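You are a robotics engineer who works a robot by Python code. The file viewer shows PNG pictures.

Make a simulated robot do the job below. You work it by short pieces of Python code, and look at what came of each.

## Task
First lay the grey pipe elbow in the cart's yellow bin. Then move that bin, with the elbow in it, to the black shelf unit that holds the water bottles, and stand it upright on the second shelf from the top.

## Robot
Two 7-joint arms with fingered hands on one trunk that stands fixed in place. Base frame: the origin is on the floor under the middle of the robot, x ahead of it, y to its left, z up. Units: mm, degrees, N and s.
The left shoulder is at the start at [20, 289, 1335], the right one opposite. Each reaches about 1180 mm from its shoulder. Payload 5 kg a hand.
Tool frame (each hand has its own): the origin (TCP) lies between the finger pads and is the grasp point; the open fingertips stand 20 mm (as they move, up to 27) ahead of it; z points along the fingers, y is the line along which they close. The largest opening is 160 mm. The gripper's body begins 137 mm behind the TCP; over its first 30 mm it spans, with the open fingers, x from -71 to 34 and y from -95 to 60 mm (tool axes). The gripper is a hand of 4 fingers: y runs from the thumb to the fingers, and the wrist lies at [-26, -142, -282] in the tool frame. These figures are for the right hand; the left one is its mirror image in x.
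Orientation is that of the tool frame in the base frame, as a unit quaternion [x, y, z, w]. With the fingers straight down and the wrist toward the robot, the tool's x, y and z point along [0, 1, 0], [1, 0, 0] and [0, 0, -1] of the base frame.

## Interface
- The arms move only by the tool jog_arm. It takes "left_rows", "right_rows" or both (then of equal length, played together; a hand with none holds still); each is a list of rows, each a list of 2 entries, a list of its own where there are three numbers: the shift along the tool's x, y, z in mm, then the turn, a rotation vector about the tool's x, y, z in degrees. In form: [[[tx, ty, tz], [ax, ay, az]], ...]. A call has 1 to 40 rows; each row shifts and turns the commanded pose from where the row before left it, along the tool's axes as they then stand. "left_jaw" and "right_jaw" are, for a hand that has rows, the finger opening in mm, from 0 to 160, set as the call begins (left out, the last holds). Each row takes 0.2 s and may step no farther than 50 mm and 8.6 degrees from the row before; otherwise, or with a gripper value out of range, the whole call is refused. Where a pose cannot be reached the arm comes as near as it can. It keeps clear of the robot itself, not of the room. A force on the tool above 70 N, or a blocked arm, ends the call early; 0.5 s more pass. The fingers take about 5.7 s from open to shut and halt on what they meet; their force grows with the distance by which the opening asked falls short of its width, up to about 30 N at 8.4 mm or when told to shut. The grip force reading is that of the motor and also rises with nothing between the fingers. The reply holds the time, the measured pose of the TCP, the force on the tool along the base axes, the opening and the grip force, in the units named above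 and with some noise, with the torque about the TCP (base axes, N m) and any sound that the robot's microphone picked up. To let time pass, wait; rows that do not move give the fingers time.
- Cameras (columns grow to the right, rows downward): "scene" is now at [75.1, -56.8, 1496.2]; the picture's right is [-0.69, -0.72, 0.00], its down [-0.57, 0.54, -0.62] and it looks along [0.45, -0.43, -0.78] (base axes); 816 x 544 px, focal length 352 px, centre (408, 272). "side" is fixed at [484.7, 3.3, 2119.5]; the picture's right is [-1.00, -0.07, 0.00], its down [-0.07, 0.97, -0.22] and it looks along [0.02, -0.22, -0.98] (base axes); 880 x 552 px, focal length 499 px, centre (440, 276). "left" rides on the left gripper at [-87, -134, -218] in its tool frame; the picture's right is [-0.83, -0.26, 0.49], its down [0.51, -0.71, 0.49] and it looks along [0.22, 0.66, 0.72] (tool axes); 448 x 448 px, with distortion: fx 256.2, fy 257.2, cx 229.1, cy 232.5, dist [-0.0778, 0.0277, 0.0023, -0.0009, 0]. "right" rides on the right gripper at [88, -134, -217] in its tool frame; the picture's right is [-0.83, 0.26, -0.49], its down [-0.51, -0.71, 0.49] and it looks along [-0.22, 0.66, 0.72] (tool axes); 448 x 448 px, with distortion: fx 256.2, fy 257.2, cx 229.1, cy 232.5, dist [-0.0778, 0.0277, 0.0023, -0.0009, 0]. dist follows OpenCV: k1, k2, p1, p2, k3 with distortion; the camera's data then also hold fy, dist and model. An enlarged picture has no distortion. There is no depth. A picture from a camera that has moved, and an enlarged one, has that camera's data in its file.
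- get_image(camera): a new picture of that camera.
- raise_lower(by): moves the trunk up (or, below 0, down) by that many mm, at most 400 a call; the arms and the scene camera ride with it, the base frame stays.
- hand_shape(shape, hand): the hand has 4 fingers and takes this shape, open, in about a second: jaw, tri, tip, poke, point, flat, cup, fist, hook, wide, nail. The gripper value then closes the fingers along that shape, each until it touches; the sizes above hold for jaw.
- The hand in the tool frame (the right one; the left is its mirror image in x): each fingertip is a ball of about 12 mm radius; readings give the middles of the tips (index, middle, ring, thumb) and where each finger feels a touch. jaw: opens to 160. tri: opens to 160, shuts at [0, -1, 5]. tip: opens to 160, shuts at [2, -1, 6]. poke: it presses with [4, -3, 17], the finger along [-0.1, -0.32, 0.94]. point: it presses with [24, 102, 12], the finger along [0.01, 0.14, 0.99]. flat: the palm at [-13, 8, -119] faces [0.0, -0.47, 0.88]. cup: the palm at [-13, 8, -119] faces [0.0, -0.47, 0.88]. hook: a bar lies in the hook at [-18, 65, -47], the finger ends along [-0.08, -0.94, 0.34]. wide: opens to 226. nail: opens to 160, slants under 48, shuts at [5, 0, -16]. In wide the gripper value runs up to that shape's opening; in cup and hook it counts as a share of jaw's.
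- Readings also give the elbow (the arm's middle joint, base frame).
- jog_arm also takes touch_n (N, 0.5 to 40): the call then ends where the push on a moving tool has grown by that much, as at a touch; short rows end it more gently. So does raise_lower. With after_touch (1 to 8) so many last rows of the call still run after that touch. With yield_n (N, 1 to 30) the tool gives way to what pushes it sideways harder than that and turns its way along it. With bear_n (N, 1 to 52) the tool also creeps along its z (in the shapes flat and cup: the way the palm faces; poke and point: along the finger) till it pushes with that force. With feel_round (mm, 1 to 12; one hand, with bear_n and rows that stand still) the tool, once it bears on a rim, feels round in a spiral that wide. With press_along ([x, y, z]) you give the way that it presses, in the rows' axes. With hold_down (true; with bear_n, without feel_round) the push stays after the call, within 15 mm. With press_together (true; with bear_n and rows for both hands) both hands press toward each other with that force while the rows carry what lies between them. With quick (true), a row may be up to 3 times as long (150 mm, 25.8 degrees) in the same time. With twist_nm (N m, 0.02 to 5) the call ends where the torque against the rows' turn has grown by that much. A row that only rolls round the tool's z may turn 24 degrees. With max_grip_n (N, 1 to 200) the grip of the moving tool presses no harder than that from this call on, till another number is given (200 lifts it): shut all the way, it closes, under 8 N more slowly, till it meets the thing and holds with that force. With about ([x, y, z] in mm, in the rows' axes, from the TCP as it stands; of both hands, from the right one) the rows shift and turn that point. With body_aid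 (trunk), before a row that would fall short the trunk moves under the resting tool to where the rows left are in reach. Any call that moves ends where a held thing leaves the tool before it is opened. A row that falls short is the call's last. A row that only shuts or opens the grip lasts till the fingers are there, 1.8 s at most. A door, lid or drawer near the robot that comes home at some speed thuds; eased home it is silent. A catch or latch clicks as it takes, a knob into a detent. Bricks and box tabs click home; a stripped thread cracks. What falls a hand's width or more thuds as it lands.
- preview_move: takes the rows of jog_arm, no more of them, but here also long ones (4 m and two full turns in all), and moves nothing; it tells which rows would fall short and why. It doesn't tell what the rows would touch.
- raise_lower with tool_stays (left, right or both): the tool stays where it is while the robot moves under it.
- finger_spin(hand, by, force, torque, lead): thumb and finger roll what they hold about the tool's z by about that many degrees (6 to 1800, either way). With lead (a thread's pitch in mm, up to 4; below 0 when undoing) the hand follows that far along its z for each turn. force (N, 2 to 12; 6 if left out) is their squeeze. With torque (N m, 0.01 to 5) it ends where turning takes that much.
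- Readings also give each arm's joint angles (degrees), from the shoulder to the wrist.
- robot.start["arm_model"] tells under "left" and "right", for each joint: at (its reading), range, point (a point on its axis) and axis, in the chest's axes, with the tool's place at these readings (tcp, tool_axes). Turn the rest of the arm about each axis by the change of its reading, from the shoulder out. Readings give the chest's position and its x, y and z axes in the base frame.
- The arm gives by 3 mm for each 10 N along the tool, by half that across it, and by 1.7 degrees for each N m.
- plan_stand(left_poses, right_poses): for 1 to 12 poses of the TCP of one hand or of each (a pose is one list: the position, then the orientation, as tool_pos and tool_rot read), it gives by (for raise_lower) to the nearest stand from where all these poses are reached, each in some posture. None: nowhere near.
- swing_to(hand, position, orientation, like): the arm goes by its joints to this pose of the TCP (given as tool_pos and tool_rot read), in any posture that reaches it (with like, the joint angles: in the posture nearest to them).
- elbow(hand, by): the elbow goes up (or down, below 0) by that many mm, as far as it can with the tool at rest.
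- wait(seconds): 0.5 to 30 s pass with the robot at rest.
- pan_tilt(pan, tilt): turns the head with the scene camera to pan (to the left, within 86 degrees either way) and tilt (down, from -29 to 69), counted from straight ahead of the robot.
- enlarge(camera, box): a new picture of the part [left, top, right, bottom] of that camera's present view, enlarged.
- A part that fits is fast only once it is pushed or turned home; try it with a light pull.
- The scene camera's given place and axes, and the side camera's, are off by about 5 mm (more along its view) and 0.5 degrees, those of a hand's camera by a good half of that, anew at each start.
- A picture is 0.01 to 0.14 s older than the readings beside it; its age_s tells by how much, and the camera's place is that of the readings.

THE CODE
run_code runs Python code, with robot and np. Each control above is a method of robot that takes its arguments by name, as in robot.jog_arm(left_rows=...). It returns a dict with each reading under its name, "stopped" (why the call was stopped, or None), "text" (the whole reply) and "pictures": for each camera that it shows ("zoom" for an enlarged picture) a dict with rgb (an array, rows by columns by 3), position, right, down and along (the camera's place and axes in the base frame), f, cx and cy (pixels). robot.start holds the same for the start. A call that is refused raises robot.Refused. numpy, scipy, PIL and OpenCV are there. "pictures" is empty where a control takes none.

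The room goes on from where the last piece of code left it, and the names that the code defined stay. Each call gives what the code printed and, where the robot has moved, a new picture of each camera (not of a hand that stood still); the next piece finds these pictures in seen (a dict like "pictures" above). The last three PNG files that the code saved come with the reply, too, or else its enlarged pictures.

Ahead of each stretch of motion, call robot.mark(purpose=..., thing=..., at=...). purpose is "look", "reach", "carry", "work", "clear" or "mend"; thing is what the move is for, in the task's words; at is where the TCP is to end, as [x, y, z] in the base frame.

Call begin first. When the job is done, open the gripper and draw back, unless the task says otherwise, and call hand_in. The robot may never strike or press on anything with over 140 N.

Request:
begin()

```text
The code runs in /workdir/runs/start0.
t: 0.0
left_tool_pos: [601.0, -6.7, 1169.3]
left_tool_rot: [0.708, 0.707, 0.0, -0.002]
left_wrist_force: [0.0, 0.8, 0.0]
left_ft_torque: [-0.01, -0.02, 0.0]
left_finger_gap: 159.6
left_gripper_force: 0.0
left_shape: jaw
left_fingertips: [[-11.5, 91.0, 4.4], [19.1, 93.0, 5.9], [48.5, 92.8, 0.5], [0.0, -93.2, 2.6]]
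left_joint angles: [149.3, 4.2, 43.3, 115.2, 95.1, 41.1, -80.8]
left_elbow: [270.9, 297.1, 1704.3]
right_tool_pos: [474.8, -506.4, 1191.9]
right_tool_rot: [0.707, 0.707, 0.0, -0.001]
right_wrist_force: [-0.1, 0.1, -0.2]
right_ft_torque: [0.01, -0.01, -0.01]
right_finger_gap: 159.5
right_gripper_force: 0.1
right_shape: jaw
right_fingertips: [[10.9, 91.7, 5.2], [-19.0, 91.6, 5.8], [-47.5, 93.2, 0.0], [0.3, -92.6, 2.5]]
right_joint angles: [159.4, -9.8, -49.9, 132.3, -95.4, 45.1, 71.3]
right_elbow: [197.5, -240.8, 1745.2]
trunk travel left (down, up): [-337.0, 353.0]
chest position: [8.2, -2.8, 1333.2]
chest axes: [[1.0, -0.0004, -0.0058], [0.0004, 1.0, 0.0019], [0.0058, -0.0019, 1.0]]
head pan, tilt: [-43.8, 51.4]
at 0 s; pictures: scene, right, left, side
```

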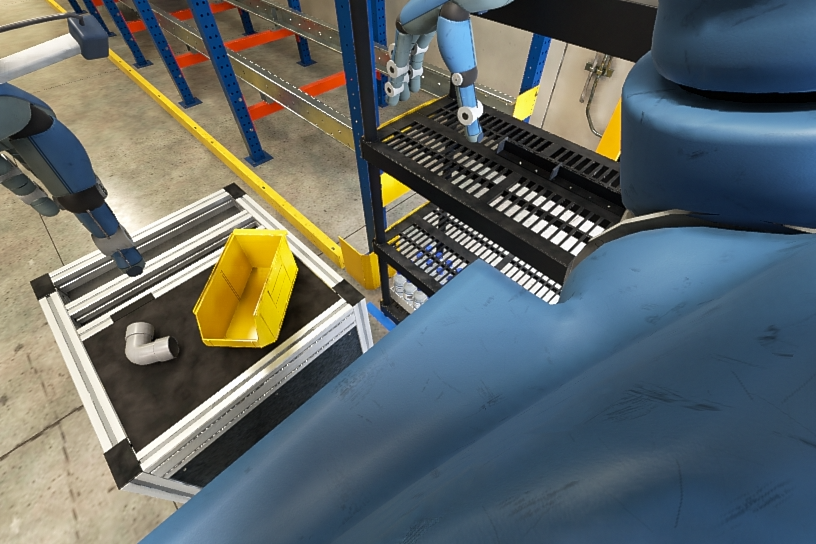

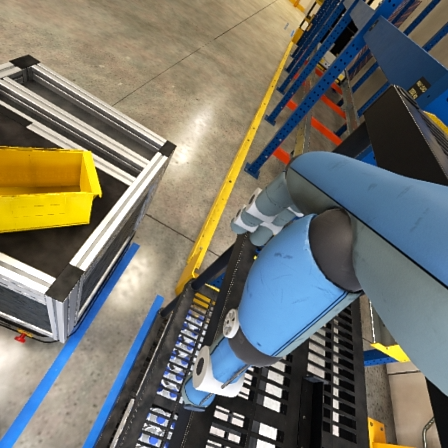

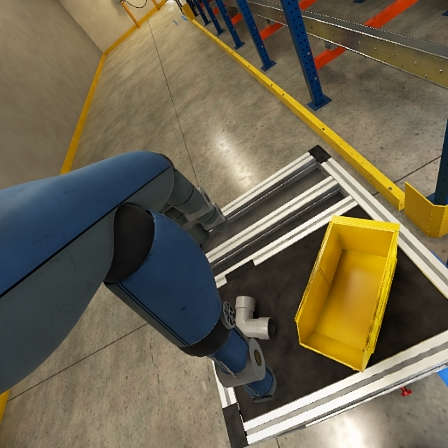

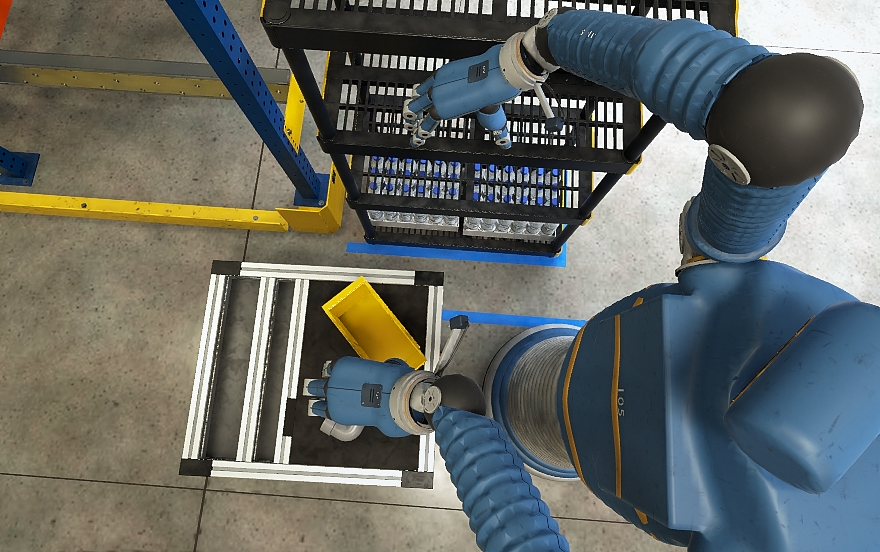

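```python
import json
s=robot.start
print(s.keys())
print(s['arm_model'])
for k,v in s['pictures'].items():
    print(k,{a:(b if a!='rgb' else b.shape) for a,b in v.items()})
from PIL import Image
r=robot.enlarge(camera='scene',box=[90,200,330,400])
print(r.keys()); print({a:(b if a!='rgb' else b.shape) for a,b in r['pictures']['zoom'].items()})
z1=r['pictures']['zoom']
r=robot.enlarge(camera='side',box=[260,250,480,480])
z2=r['pictures']['zoom']
r=robot.enlarge(camera='left',box=[200,190,420,410])
z3=r['pictures']['zoom']
```

```text
dict_keys(['stopped', 'text', 't', 'left_tool_pos', 'left_tool_rot', 'left_wrist_force', 'left_ft_torque', 'left_finger_gap', 'left_gripper_force', 'left_shape', 'left_fingertips', 'left_joint angles', 'left_elbow', 'right_tool_pos', 'right_tool_rot', 'right_wrist_force', 'right_ft_torque', 'right_finger_gap', 'right_gripper_force', 'right_shape', 'right_fingertips', 'right_joint angles', 'right_elbow', 'trunk travel left (down, up)', 'chest position', 'chest axes', 'head pan, tilt', 'pictures', 'arm_model'])
{'left': {'at': [149.25, 4.2, 43.28, 115.19, 95.08, 41.11, -80.81], 'range': [[-66.0, 170.0], [-23.0, 147.0], [-147.0, 147.0], [2.0, 144.0], [-164.0, 164.0], [-115.0, 115.0], [-172.0, 172.0]], 'point': [[12.2, 210.8, 0.6], [12.2, 291.6, 0.4], [79.9, 301.7, 115.8], [260.6, 301.4, 373.8], [335.8, 207.6, 308.9], [441.4, 24.9, 123.9], [474.9, 24.7, 80.3]], 'axis': [[0.0, -1.0, 0.0019], [-0.8624, 0.001, 0.5062], [-0.5049, -0.0748, -0.8599], [0.5643, 0.7253, -0.3944], [-0.3762, 0.6511, 0.6592], [0.782, -0.1584, 0.6028], [-0.6102, 0.0025, 0.7923]], 'slides': [False, False, False, False, False, False, False], 'tcp': [586.8, -2.4, -156.5], 'tool_axes': [[0.0005, 1.0, -0.0028], [0.9999, -0.0005, 0.0105], [0.0105, -0.0028, -0.9999]]}, 'right': {'at':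 [159.44, -9.8, -49.92, 132.34, -95.43, 45.13, 71.31], 'range': [[-66.0, 170.0], [-23.0, 147.0], [-147.0, 147.0], [2.0, 144.0], [-164.0, 164.0], [-115.0, 115.0], [-172.0, 172.0]], 'point': [[12.2, -205.7, 1.4], [12.2, -286.5, 1.5], [57.9, -263.4, 125.6], [187.1, -235.7, 411.5], [244.0, -337.9, 340.9], [314.3, -526.9, 145.7], [347.8, -527.0, 102.1]], 'axis': [[0.0, -1.0, 0.0019], [0.9383, -0.0007, -0.3458], [0.3407, 0.172, 0.9243], [0.6801, 0.6337, -0.3686], [0.2504, -0.6733, -0.6956], [0.7503, -0.3192, 0.579], [0.6103, -0.0023, -0.7922]], 'slides': [False, False, False, False, False, False, False], 'tcp': [459.7, -501.3, -134.8], 'tool_axes': [[0.0004, 1.0, -0.0027], [0.9999, -0.0003, 0.0107], [0.0107, -0.0027, -0.9999]]}}
scene {'position': array([  75.1,  -56.8, 1496.2]), 'right': array([-0.6927, -0.7212,  0.0027]), 'down': array([-0.5671,  0.5425, -0.6197]), 'along': array([ 0.4455, -0.4308, -0.7848]), 'f': 351.6, 'cx': 408.0, 'cy': 272.0, 'age_s': 0.014, 'rgb': (544, 816, 3)}
right {'position': array([ 340.2, -419. , 1410.6]), 'right': array([ 0.2575, -0.835 ,  0.4862]), 'down': array([-0.7098, -0.5049, -0.4912]), 'along': array([ 0.6556, -0.2188, -0.7227]), 'f': 256.2, 'cx': 229.1, 'cy': 232.5, 'fy': 257.2, 'dist': array([-0.0778,  0.0277,  0.0023, -0.0009,  0.    ]), 'model': 'radial', 'age_s': 0.022, 'rgb': (448, 448, 3)}
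left {'position': array([ 467.1,  -94.4, 1387. ]), 'right': array([-0.2608, -0.8338, -0.4865]), 'down': array([-0.709 ,  0.5075, -0.4897]), 'along': array([ 0.6552,  0.2173, -0.7235]), 'f': 256.2, 'cx': 229.1, 'cy': 232.5, 'fy': 257.2, 'dist': array([-0.0778,  0.0277,  0.0023, -0.0009,  0.    ]), 'model': 'radial', 'age_s': 0.026, 'rgb': (448, 448, 3)}
side {'position': array([ 484.7,    3.3, 2119.5]), 'right': array([-0.9972, -0.0748,  0.    ]), 'down': array([-0.073 ,  0.9726, -0.2208]), 'along': array([ 0.0165, -0.2201, -0.9753]), 'f': 499.1, 'cx': 440.0, 'cy': 276.0, 'age_s': 0.023, 'rgb': (552, 880, 3)}
dict_keys(['stopped', 'text', '2.72 times; it has an f, cx and cy of its own', 'pictures'])
{'position': array([  75.1,  -56.8, 1496.2]), 'right': array([-0.6927, -0.7212,  0.0027]), 'down': array([-0.5671,  0.5425, -0.6197]), 'along': array([ 0.4455, -0.4308, -0.7848]), 'f': 956.4, 'cx': 946.6, 'cy': 195.8, 'age_s': 0.014, 'rgb': (544, 816, 3)}
at 0 s; pictures: 002_zoom.png, 003_zoom.png, 004_zoom.png
```

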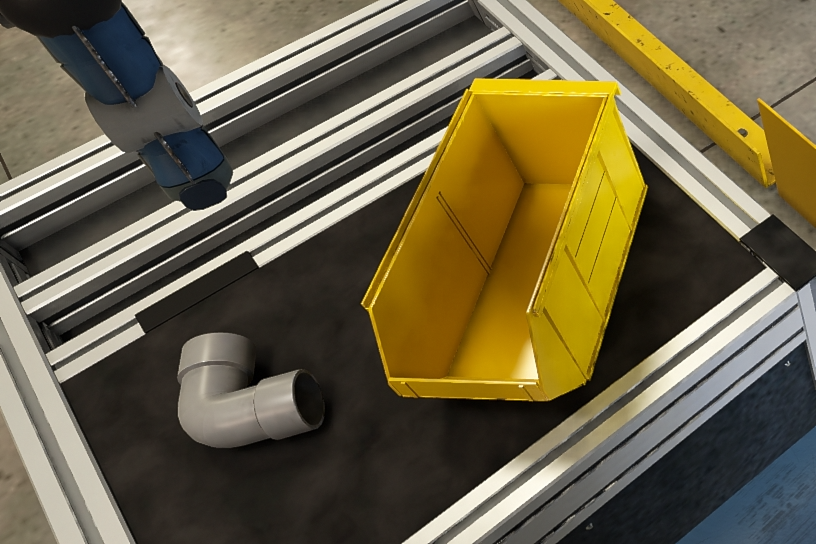

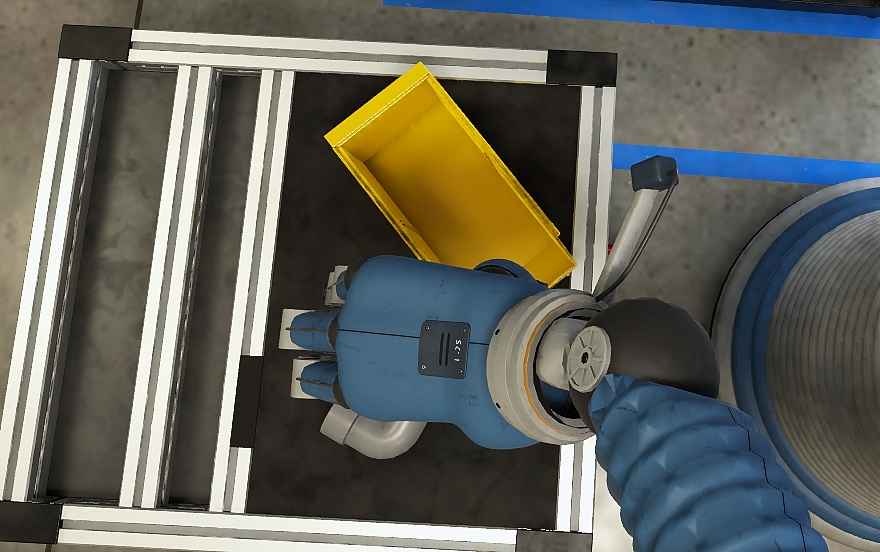

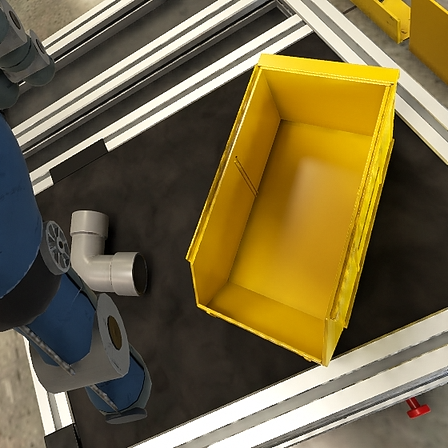

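```python
import cv2
from scipy.spatial.transform import Rotation as Rot
S0=robot.start['pictures']
def ray(c,u,v):
    if 'dist' in c and c.get('dist') is not None and np.any(c['dist']):
        K=np.array([[c['f'],0,c['cx']],[0,c.get('fy',c['f']),c['cy']],[0,0,1.]])
        x,y=cv2.undistortPoints(np.array([[[u,v]]],float),K,np.array(c['dist'],float))[0,0]
    else:
        x=(u-c['cx'])/c['f']; y=(v-c['cy'])/c.get('fy',c['f'])
    d=np.array(c['right'])*x+np.array(c['down'])*y+np.array(c['along'])
    return np.array(c['position'],float),d/np.linalg.norm(d)
def tri(*obs):
    A=np.zeros((3,3));b=np.zeros(3);rs=[]
    for c,u,v in obs:
        o,d=ray(c,u,v);M=np.eye(3)-np.outer(d,d);A+=M;b+=M@o;rs.append((o,M))
    p=np.linalg.solve(A,b)
    return p.round(1),[round(float(np.linalg.norm(M@(p-o))),1) for o,M in rs]
def onz(c,u,v,z):
    o,d=ray(c,u,v);return (o+d*(z-o[2])/d[2]).round(1)
def proj(c,P):
    P=np.atleast_2d(np.array(P,float))-c['position']
    X=np.stack([P@c['right'],P@c['down'],P@c['along']],1)
    x=X[:,0]/X[:,2];y=X[:,1]/X[:,2]
    if c.get('dist') is not None and np.any(c['dist']):
        k1,k2,p1,p2,k3=c['dist'];r2=x*x+y*y;f=1+k1*r2+k2*r2*r2
        x,y=x*f+2*p1*x*y+p2*(r2+2*x*x),y*f+p1*(r2+2*y*y)+2*p2*x*y
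    return np.stack([x*c['f']+c['cx'],y*c.get('fy',c['f'])+c['cy']],1)
def zoom(cam,box):
    return robot.enlarge(camera=cam,box=box)['pictures']['zoom']
z4=zoom('side',[250,0,690,276])
z5=zoom('scene',[330,0,680,340])
z6=zoom('right',[0,100,224,324])
print(tri((z1,473,79),(z2,325,135),(z3,261,54)))
print(tri((z1,618,83),(z2,420,62),(z3,399,69)))
print(tri((z1,362,303),(z3,187,259)))
print(tri((z1,529,314),(z3,328,319)))
print(tri((z1,389,381),(z3,198,305)))
print(tri((z1,538,386),(z3,326,364),(z2,576,265)))
print(tri((z1,526,183),(z3,282,119),(z2,364,163)))
print(tri((z1,309,399),(z3,140,274)))
```

```text
(array([ 788.9, -175.3,  905.5]), [2.2, 2.4, 4.6])
(array([ 699.3, -262.1,  905. ]), [1.1, 5.5, 5.7])
(array([628.3,  -9.9, 907.5]), [1.9, 1.9])
(array([539.5, -92.3, 905.1]), [2.0, 2.0])
(array([602.7,   9.3, 848.9]), [1.6, 1.6])
(array([521.1, -68.2, 849.1]), [1.4, 6.0, 4.8])
(array([ 772.6, -168. ,  780.6]), [0.2, 5.4, 5.4])
(array([673.5,  67.8, 797.3]), [1.2, 1.2])
at 0 s; pictures: 005_zoom.png, 006_zoom.png, 007_zoom.png
```

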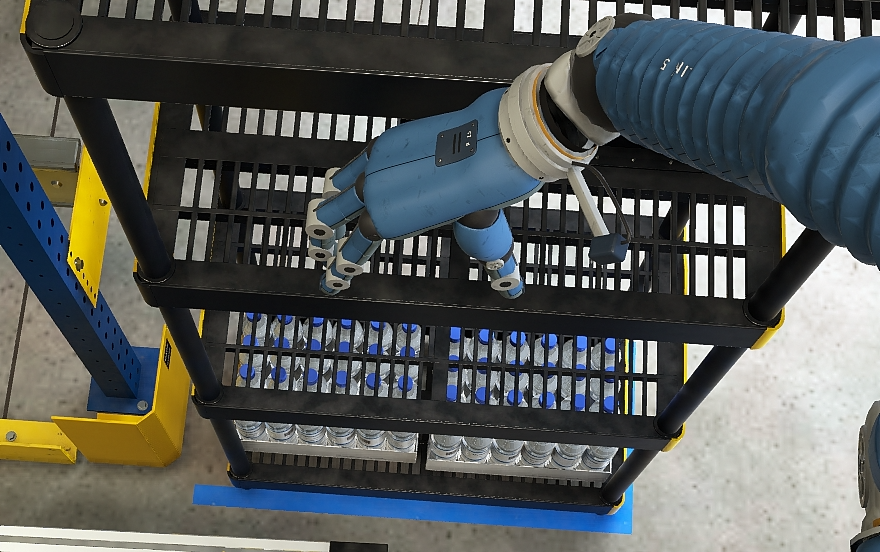

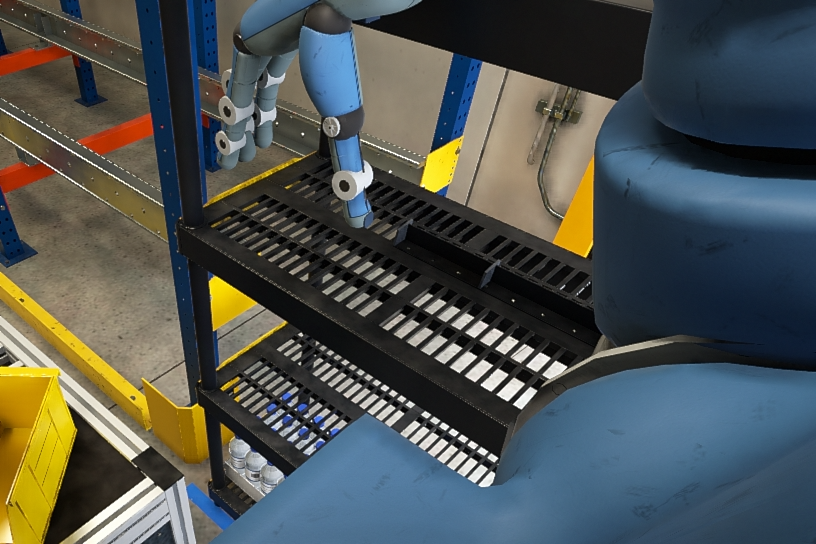

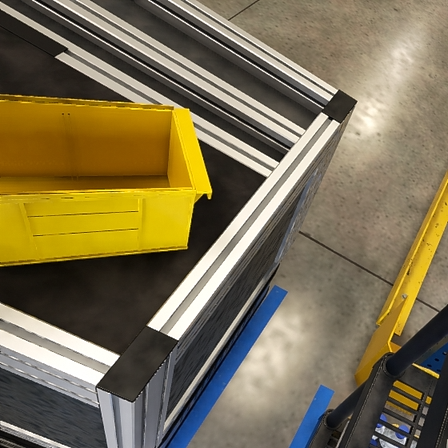

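```python
a1=zoom('side',[250,0,410,170])
a2=zoom('scene',[340,70,500,280])
a3=zoom('side',[540,0,780,260])
```

```text
at 0 s; pictures: 008_zoom.png, 009_zoom.png, 010_zoom.png
```

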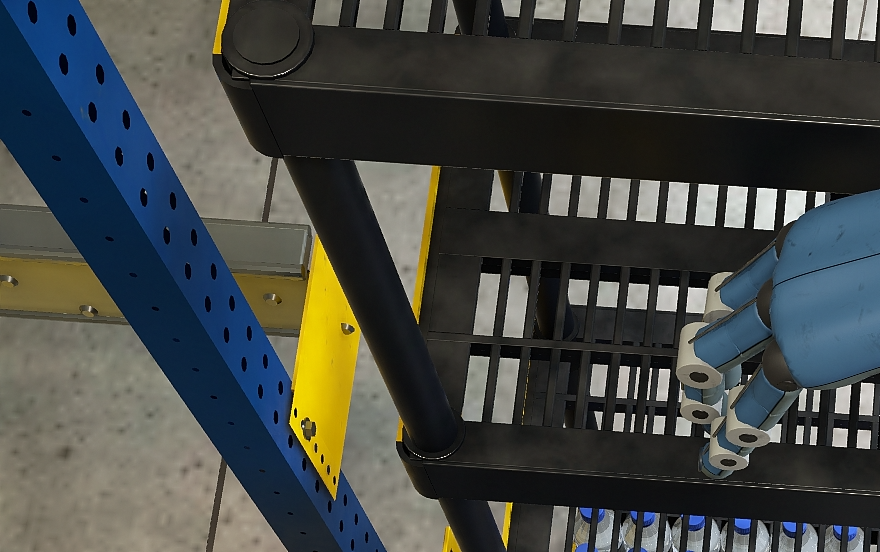

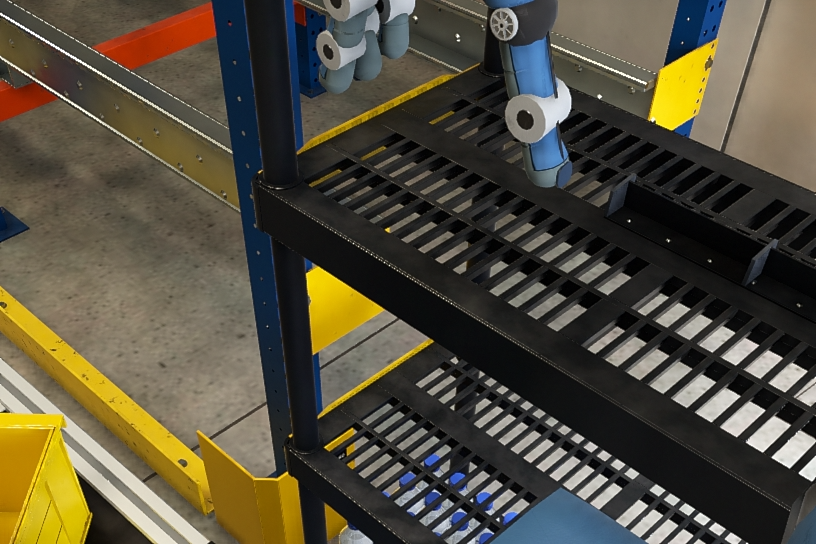

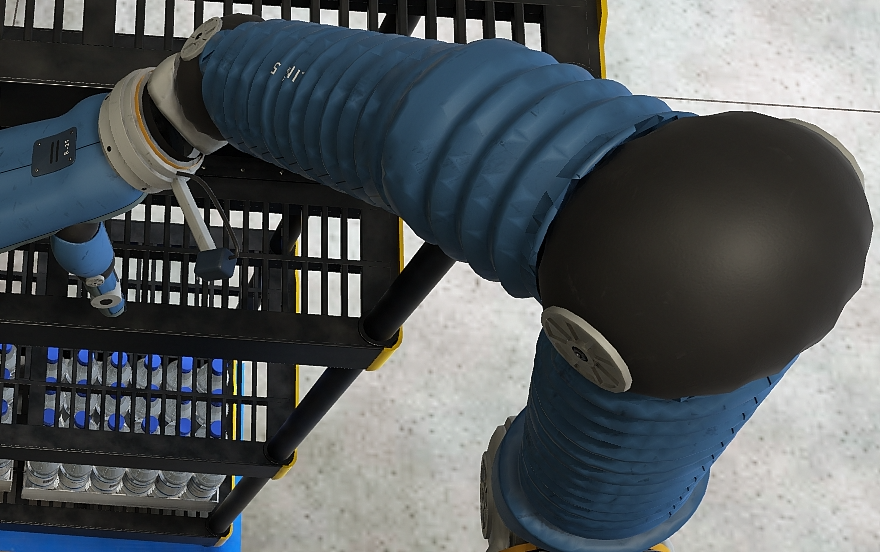

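```python
print('2nd front far corner post base',tri((a1,432,440),(a2,282,178)))
print('2nd front top edge',tri((a1,418,461),(a2,270,192)))
print('3rd post', tri((z4,212,393),(a2,305,444)))
def bright(c,name,g=0.5):
    im=(255*(c['rgb']/255.)**g).astype(np.uint8);Image.fromarray(im).save(name)
b1=zoom('scene',[460,100,660,240]);bright(b1,'b1.png')
b2=zoom('right',[224,224,448,448]);bright(b2,'b2.png')
b3=zoom('side',[480,30,680,170]);bright(b3,'b3.png')
```

```text
2nd front far corner post base (array([ 822.3, -622. ,  934.9]), [6.3, 6.3])
2nd front top edge (array([ 837.2, -613.9,  914.2]), [6.8, 6.8])
3rd post (array([ 820. , -622.9,  505.8]), [4.1, 4.1])
at 0 s; pictures: b1.png, b2.png, b3.png
```

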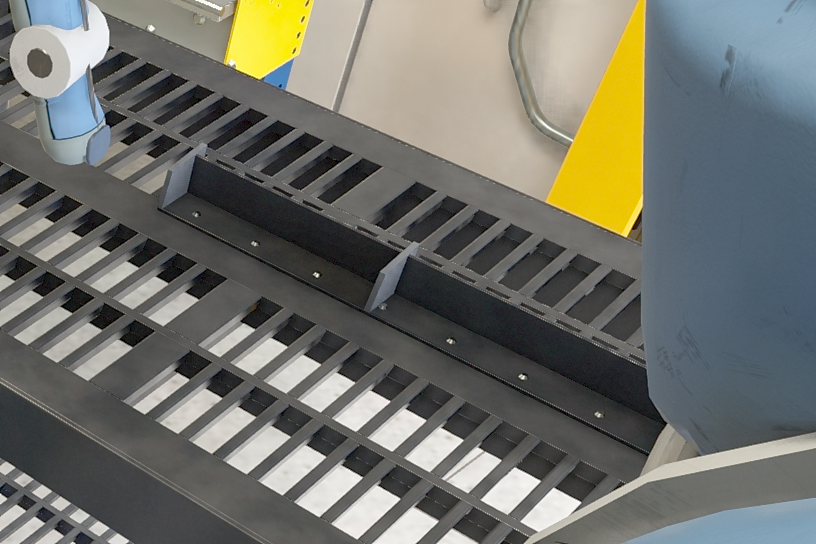

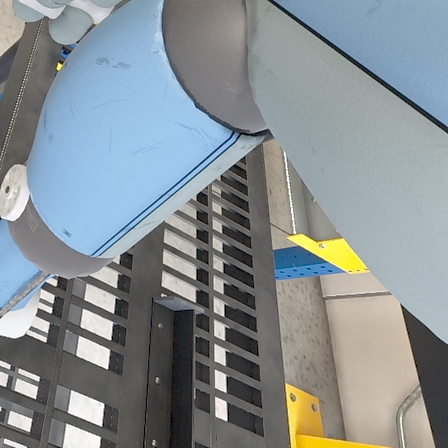

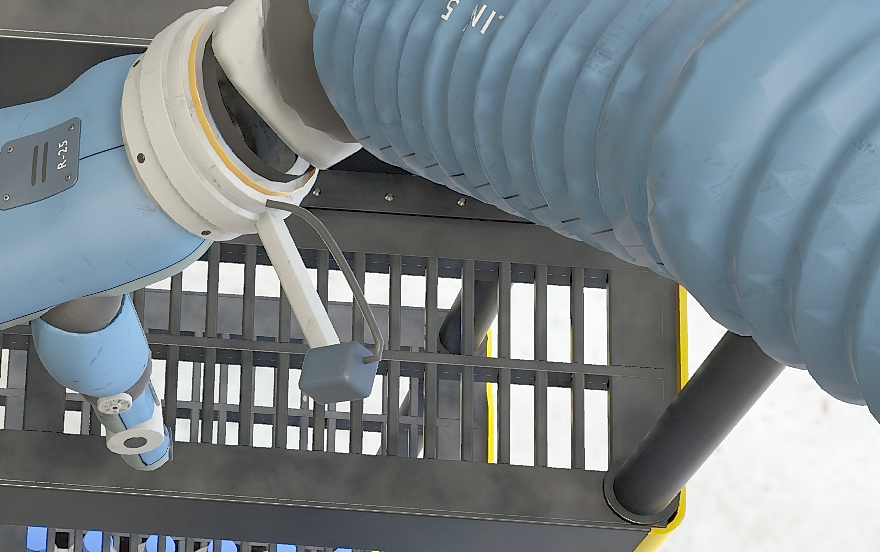

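```python
print('screw1',tri((b1,197,214),(b2,160,325)))
print('screw2',tri((b1,255,243),(b2,157,380)))
print('screw3',tri((b1,317,274),(b2,154,442)))
print('gusset top',tri((b1,206,143),(b2,210,311)))
for pr in [((451,341),(316,191)),((523,377),(389,196)),((599,413),(462,201))]:
    print(tri((b1,*pr[0]),(b3,*pr[1])))
for z in (915,930):
    print('z',z)
    print('far front post',onz(a1,432,440,z),onz(a2,282,178,z))
    print('near front post',onz(b3,640,492,z))
    print('far back post',onz(a2,494,70,z))
    print('front edge side',onz(a1,425,462,z),onz(a1,870,485,z),onz(b3,0,483,z),onz(b3,650,529,z))
    print('front edge scene',onz(a2,275,194,z),onz(a2,790,505,z))
    print('back edge scene',onz(b1,240,74,z),onz(b1,640,243,z))
    print('bracket',onz(b1,158,209,z),onz(b1,648,454,z))
for z in (1330,1350,1370):
    print('top post',z,onz(a1,266,35,z),onz(a1,250,82,z),onz(a1,878,122,z))
```

```text
screw1 (array([ 495.2, -836.3,  944. ]), [3.8, 3.8])
screw2 (array([ 444.1, -831. ,  948.8]), [4.1, 4.1])
screw3 (array([ 394.8, -829.8,  950.2]), [3.9, 3.9])
gusset top (array([ 525.6, -883.4,  966.7]), [6.0, 6.0])
(array([ 275.3, -773.3,  996.8]), [9.9, 9.9])
(array([ 229.5, -772.1,  998.4]), [10.2, 10.2])
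(array([ 184.2, -769.8, 1001.6]), [10.4, 10.4])
z 915
far front post [ 830.  -625.9  915. ] [ 849.1 -649.8  915. ]
near front post [  31.4 -630.4  915. ]
far back post [  854.8 -1025.5   915. ]
front edge side [ 833.2 -606.1  915. ] [ 471.9 -612.8  915. ] [ 455.7 -605.1  915. ] [  25.1 -604.2  915. ]
front edge scene [ 829.2 -622.6  915. ] [ 182.7 -636.2  915. ]
back edge scene [  615.1 -1062.2   915. ] [  276.9 -1074.8   915. ]
bracket [ 542.9 -857.2  915. ] [ 171.1 -865.4  915. ]
z 930
far front post [ 825.7 -618.1  930. ] [ 829.1 -634.5  930. ]
near front post [  37.1 -622.5  930. ]
far back post [  834.7 -1000.5   930. ]
front edge side [ 828.9 -598.5  930. ] [ 472.1 -605.2  930. ] [ 456.  -597.5  930. ] [  30.8 -596.7  930. ]
front edge scene [ 809.8 -608.   930. ] [ 179.9 -621.3  930. ]
back edge scene [  601.1 -1036.2   930. ] [  271.7 -1048.5   930. ]
bracket [ 530.8 -836.5  930. ] [ 168.7 -844.5  930. ]
top post 1330 [ 836.4 -652.3 1330. ] [ 840.8 -621.  1330. ] [ 486.2 -621.6 1330. ]
top post 1350 [ 827.5 -635.7 1350. ] [ 831.8 -605.2 1350. ] [ 486.2 -605.8 1350. ]
top post 1370 [ 818.5 -619.1 1370. ] [ 822.8 -589.4 1370. ] [ 486.1 -589.9 1370. ]
at 0 s; pictures: none, as the robot has not moved
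```

```python
e1=zoom('scene',[100,305,210,385])
e2=zoom('side',[290,390,400,460])
e3=zoom('left',[220,280,290,350])
```

```text
at 0 s; pictures: 014_zoom.png, 015_zoom.png, 016_zoom.png
```

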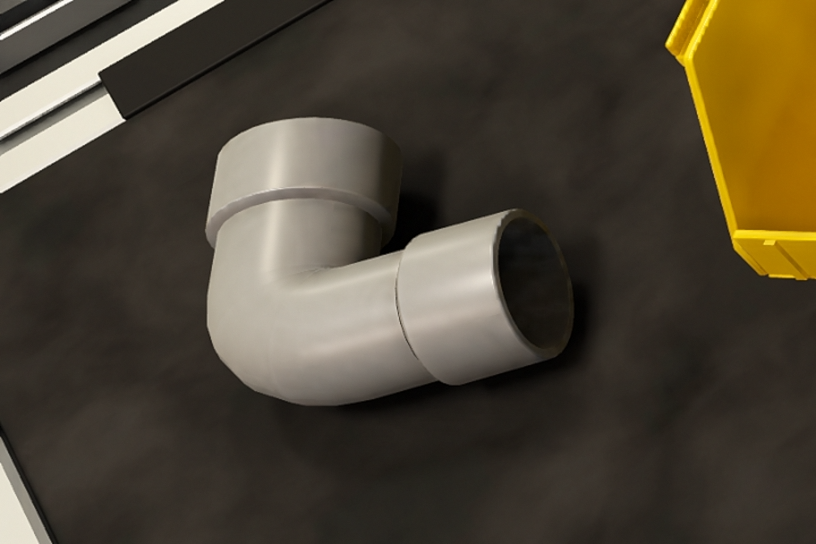

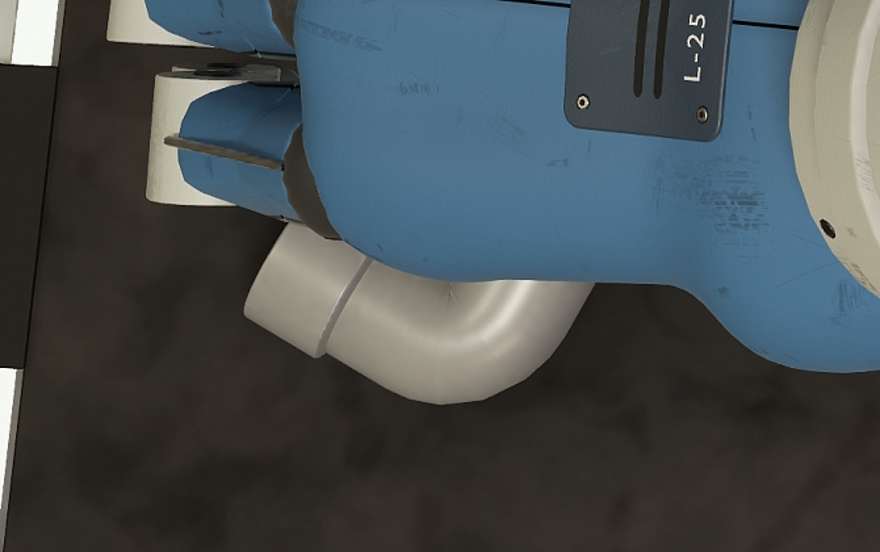

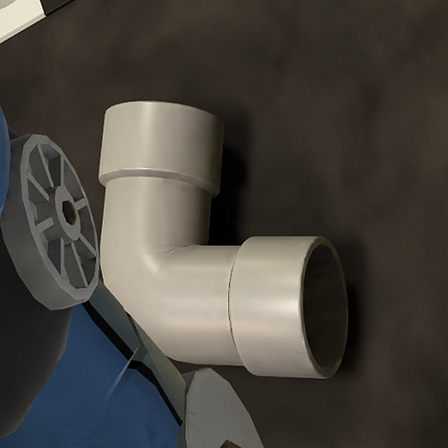

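```python
c1=zoom('scene',[170,220,320,355])
c2=zoom('side',[305,270,445,375])
c3=zoom('left',[270,205,420,380])
```

```text
at 0 s; pictures: 017_zoom.png, 018_zoom.png, 019_zoom.png
```

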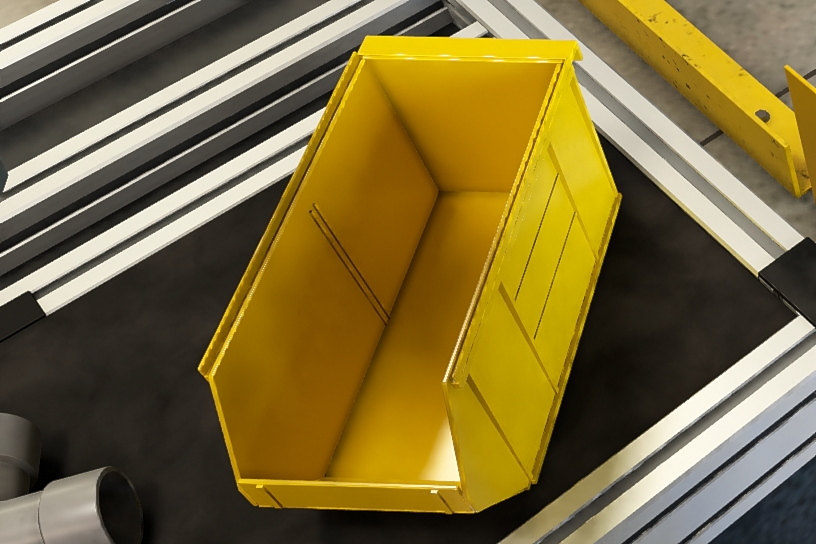

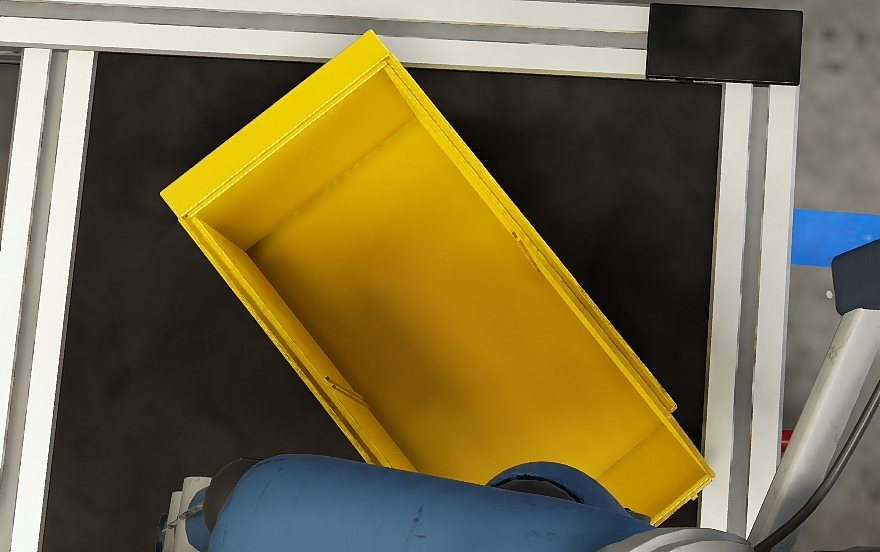

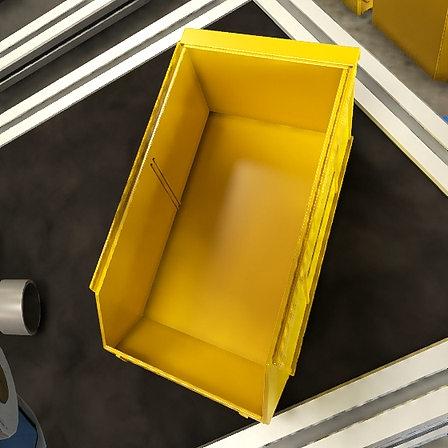

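```python
h1=zoom('scene',[350,0,530,150])
h2=zoom('side',[390,10,590,160])
h3=zoom('scene',[0,60,220,290])
```

```text
at 0 s; pictures: 020_zoom.png, 021_zoom.png, 022_zoom.png
```

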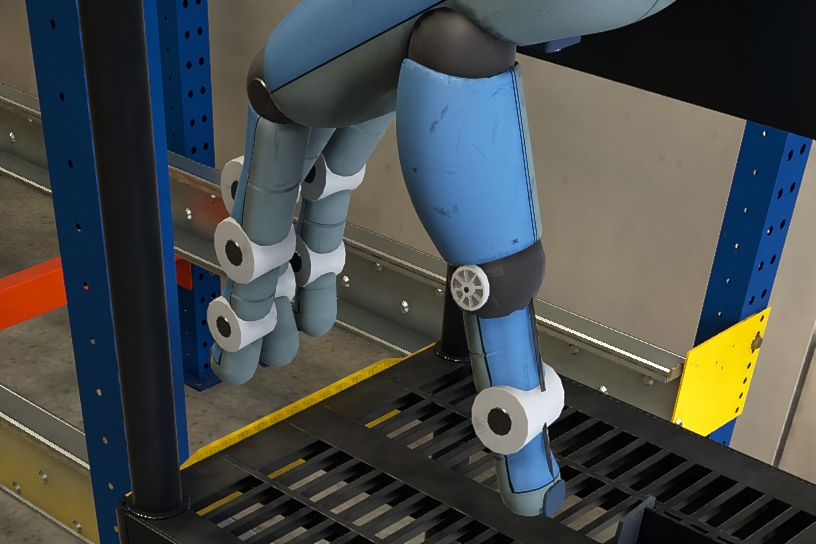

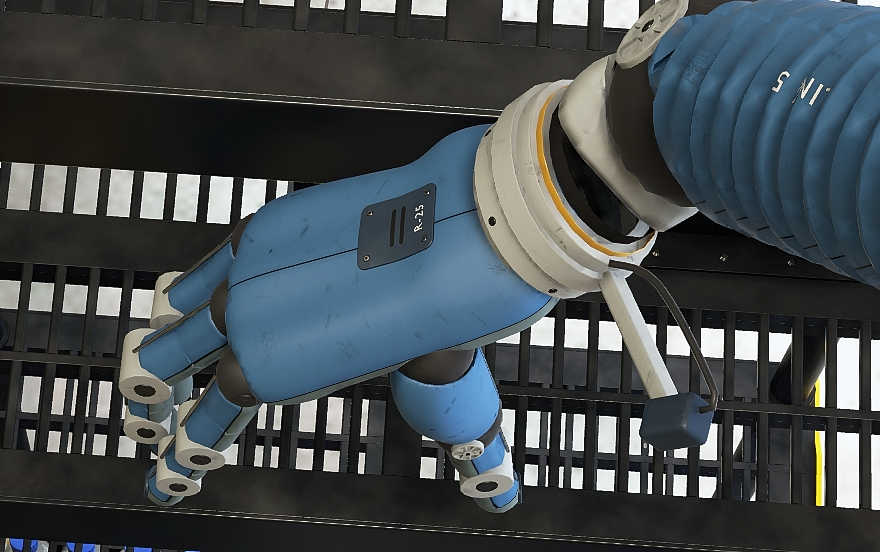

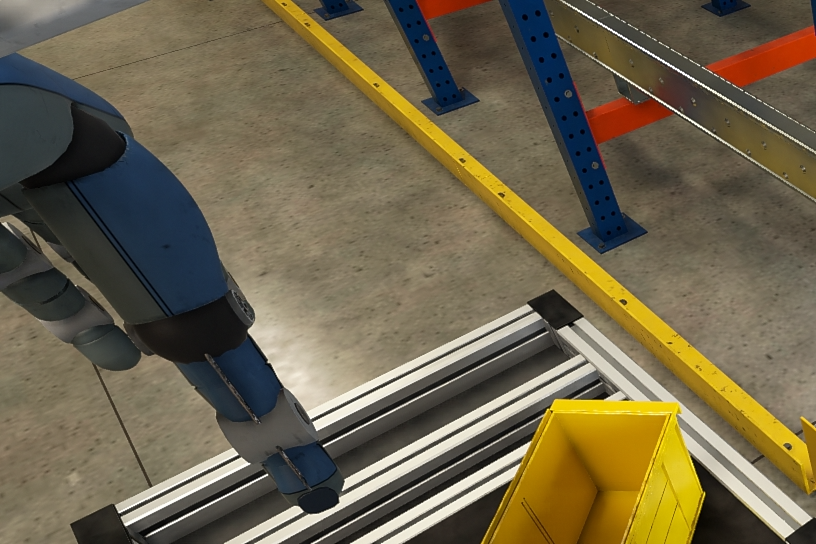

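```python
def panel(items,name,size=440,g=0.8):
    # items: (cam,u,v,half) -> mosaic; returns cams in mosaic pixel coords
    cams=[];ims=[]
    ncol=3
    for i,(cam,u,v,h) in enumerate(items):
        c=zoom(cam,[u-h,v-h,u+h,v+h]);H,W=c['rgb'].shape[:2]
        x0=(W-H)//2
        im=cv2.resize(c['rgb'][:,x0:x0+H],(size,size),interpolation=cv2.INTER_AREA);k=size/H
        d=dict(c);d['f']=c['f']*k;d['cx']=(c['cx']-x0)*k+size*(i%ncol);d['cy']=c['cy']*k+size*(i//ncol)
        if 'fy' in d:d['fy']=c['fy']*k
        cams.append(d);ims.append(im)
    nrow=(len(ims)+ncol-1)//ncol
    M=np.zeros((nrow*size,ncol*size,3),np.uint8)
    for i,im in enumerate(ims):M[size*(i//ncol):size*(i//ncol+1),size*(i%ncol):size*(i%ncol+1)]=im
    Image.fromarray((255*(M/255.)**g).astype(np.uint8)).save(name)
    return cams
pA=panel([('scene',348,294,30),('side',429,279,30),('right',65,282,30),('scene',235,193,30),('side',226,268,30),('right',167,149,30)],'pA.png')
pB=panel([('scene',45,286,40),('side',195,467,30),('right',35,62,30),('scene',122,464,40),('side',417,479,30),('left',235,415,30)],'pB.png')
pC=panel([('left',320,155,30),('right',190,290,40),('scene',380,250,40),('side',340,200,50),('scene',360,260,40),('right',240,240,40)],'pC.png',g=0.6)
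```

```text
at 0 s; pictures: pA.png, pB.png, pC.png
```

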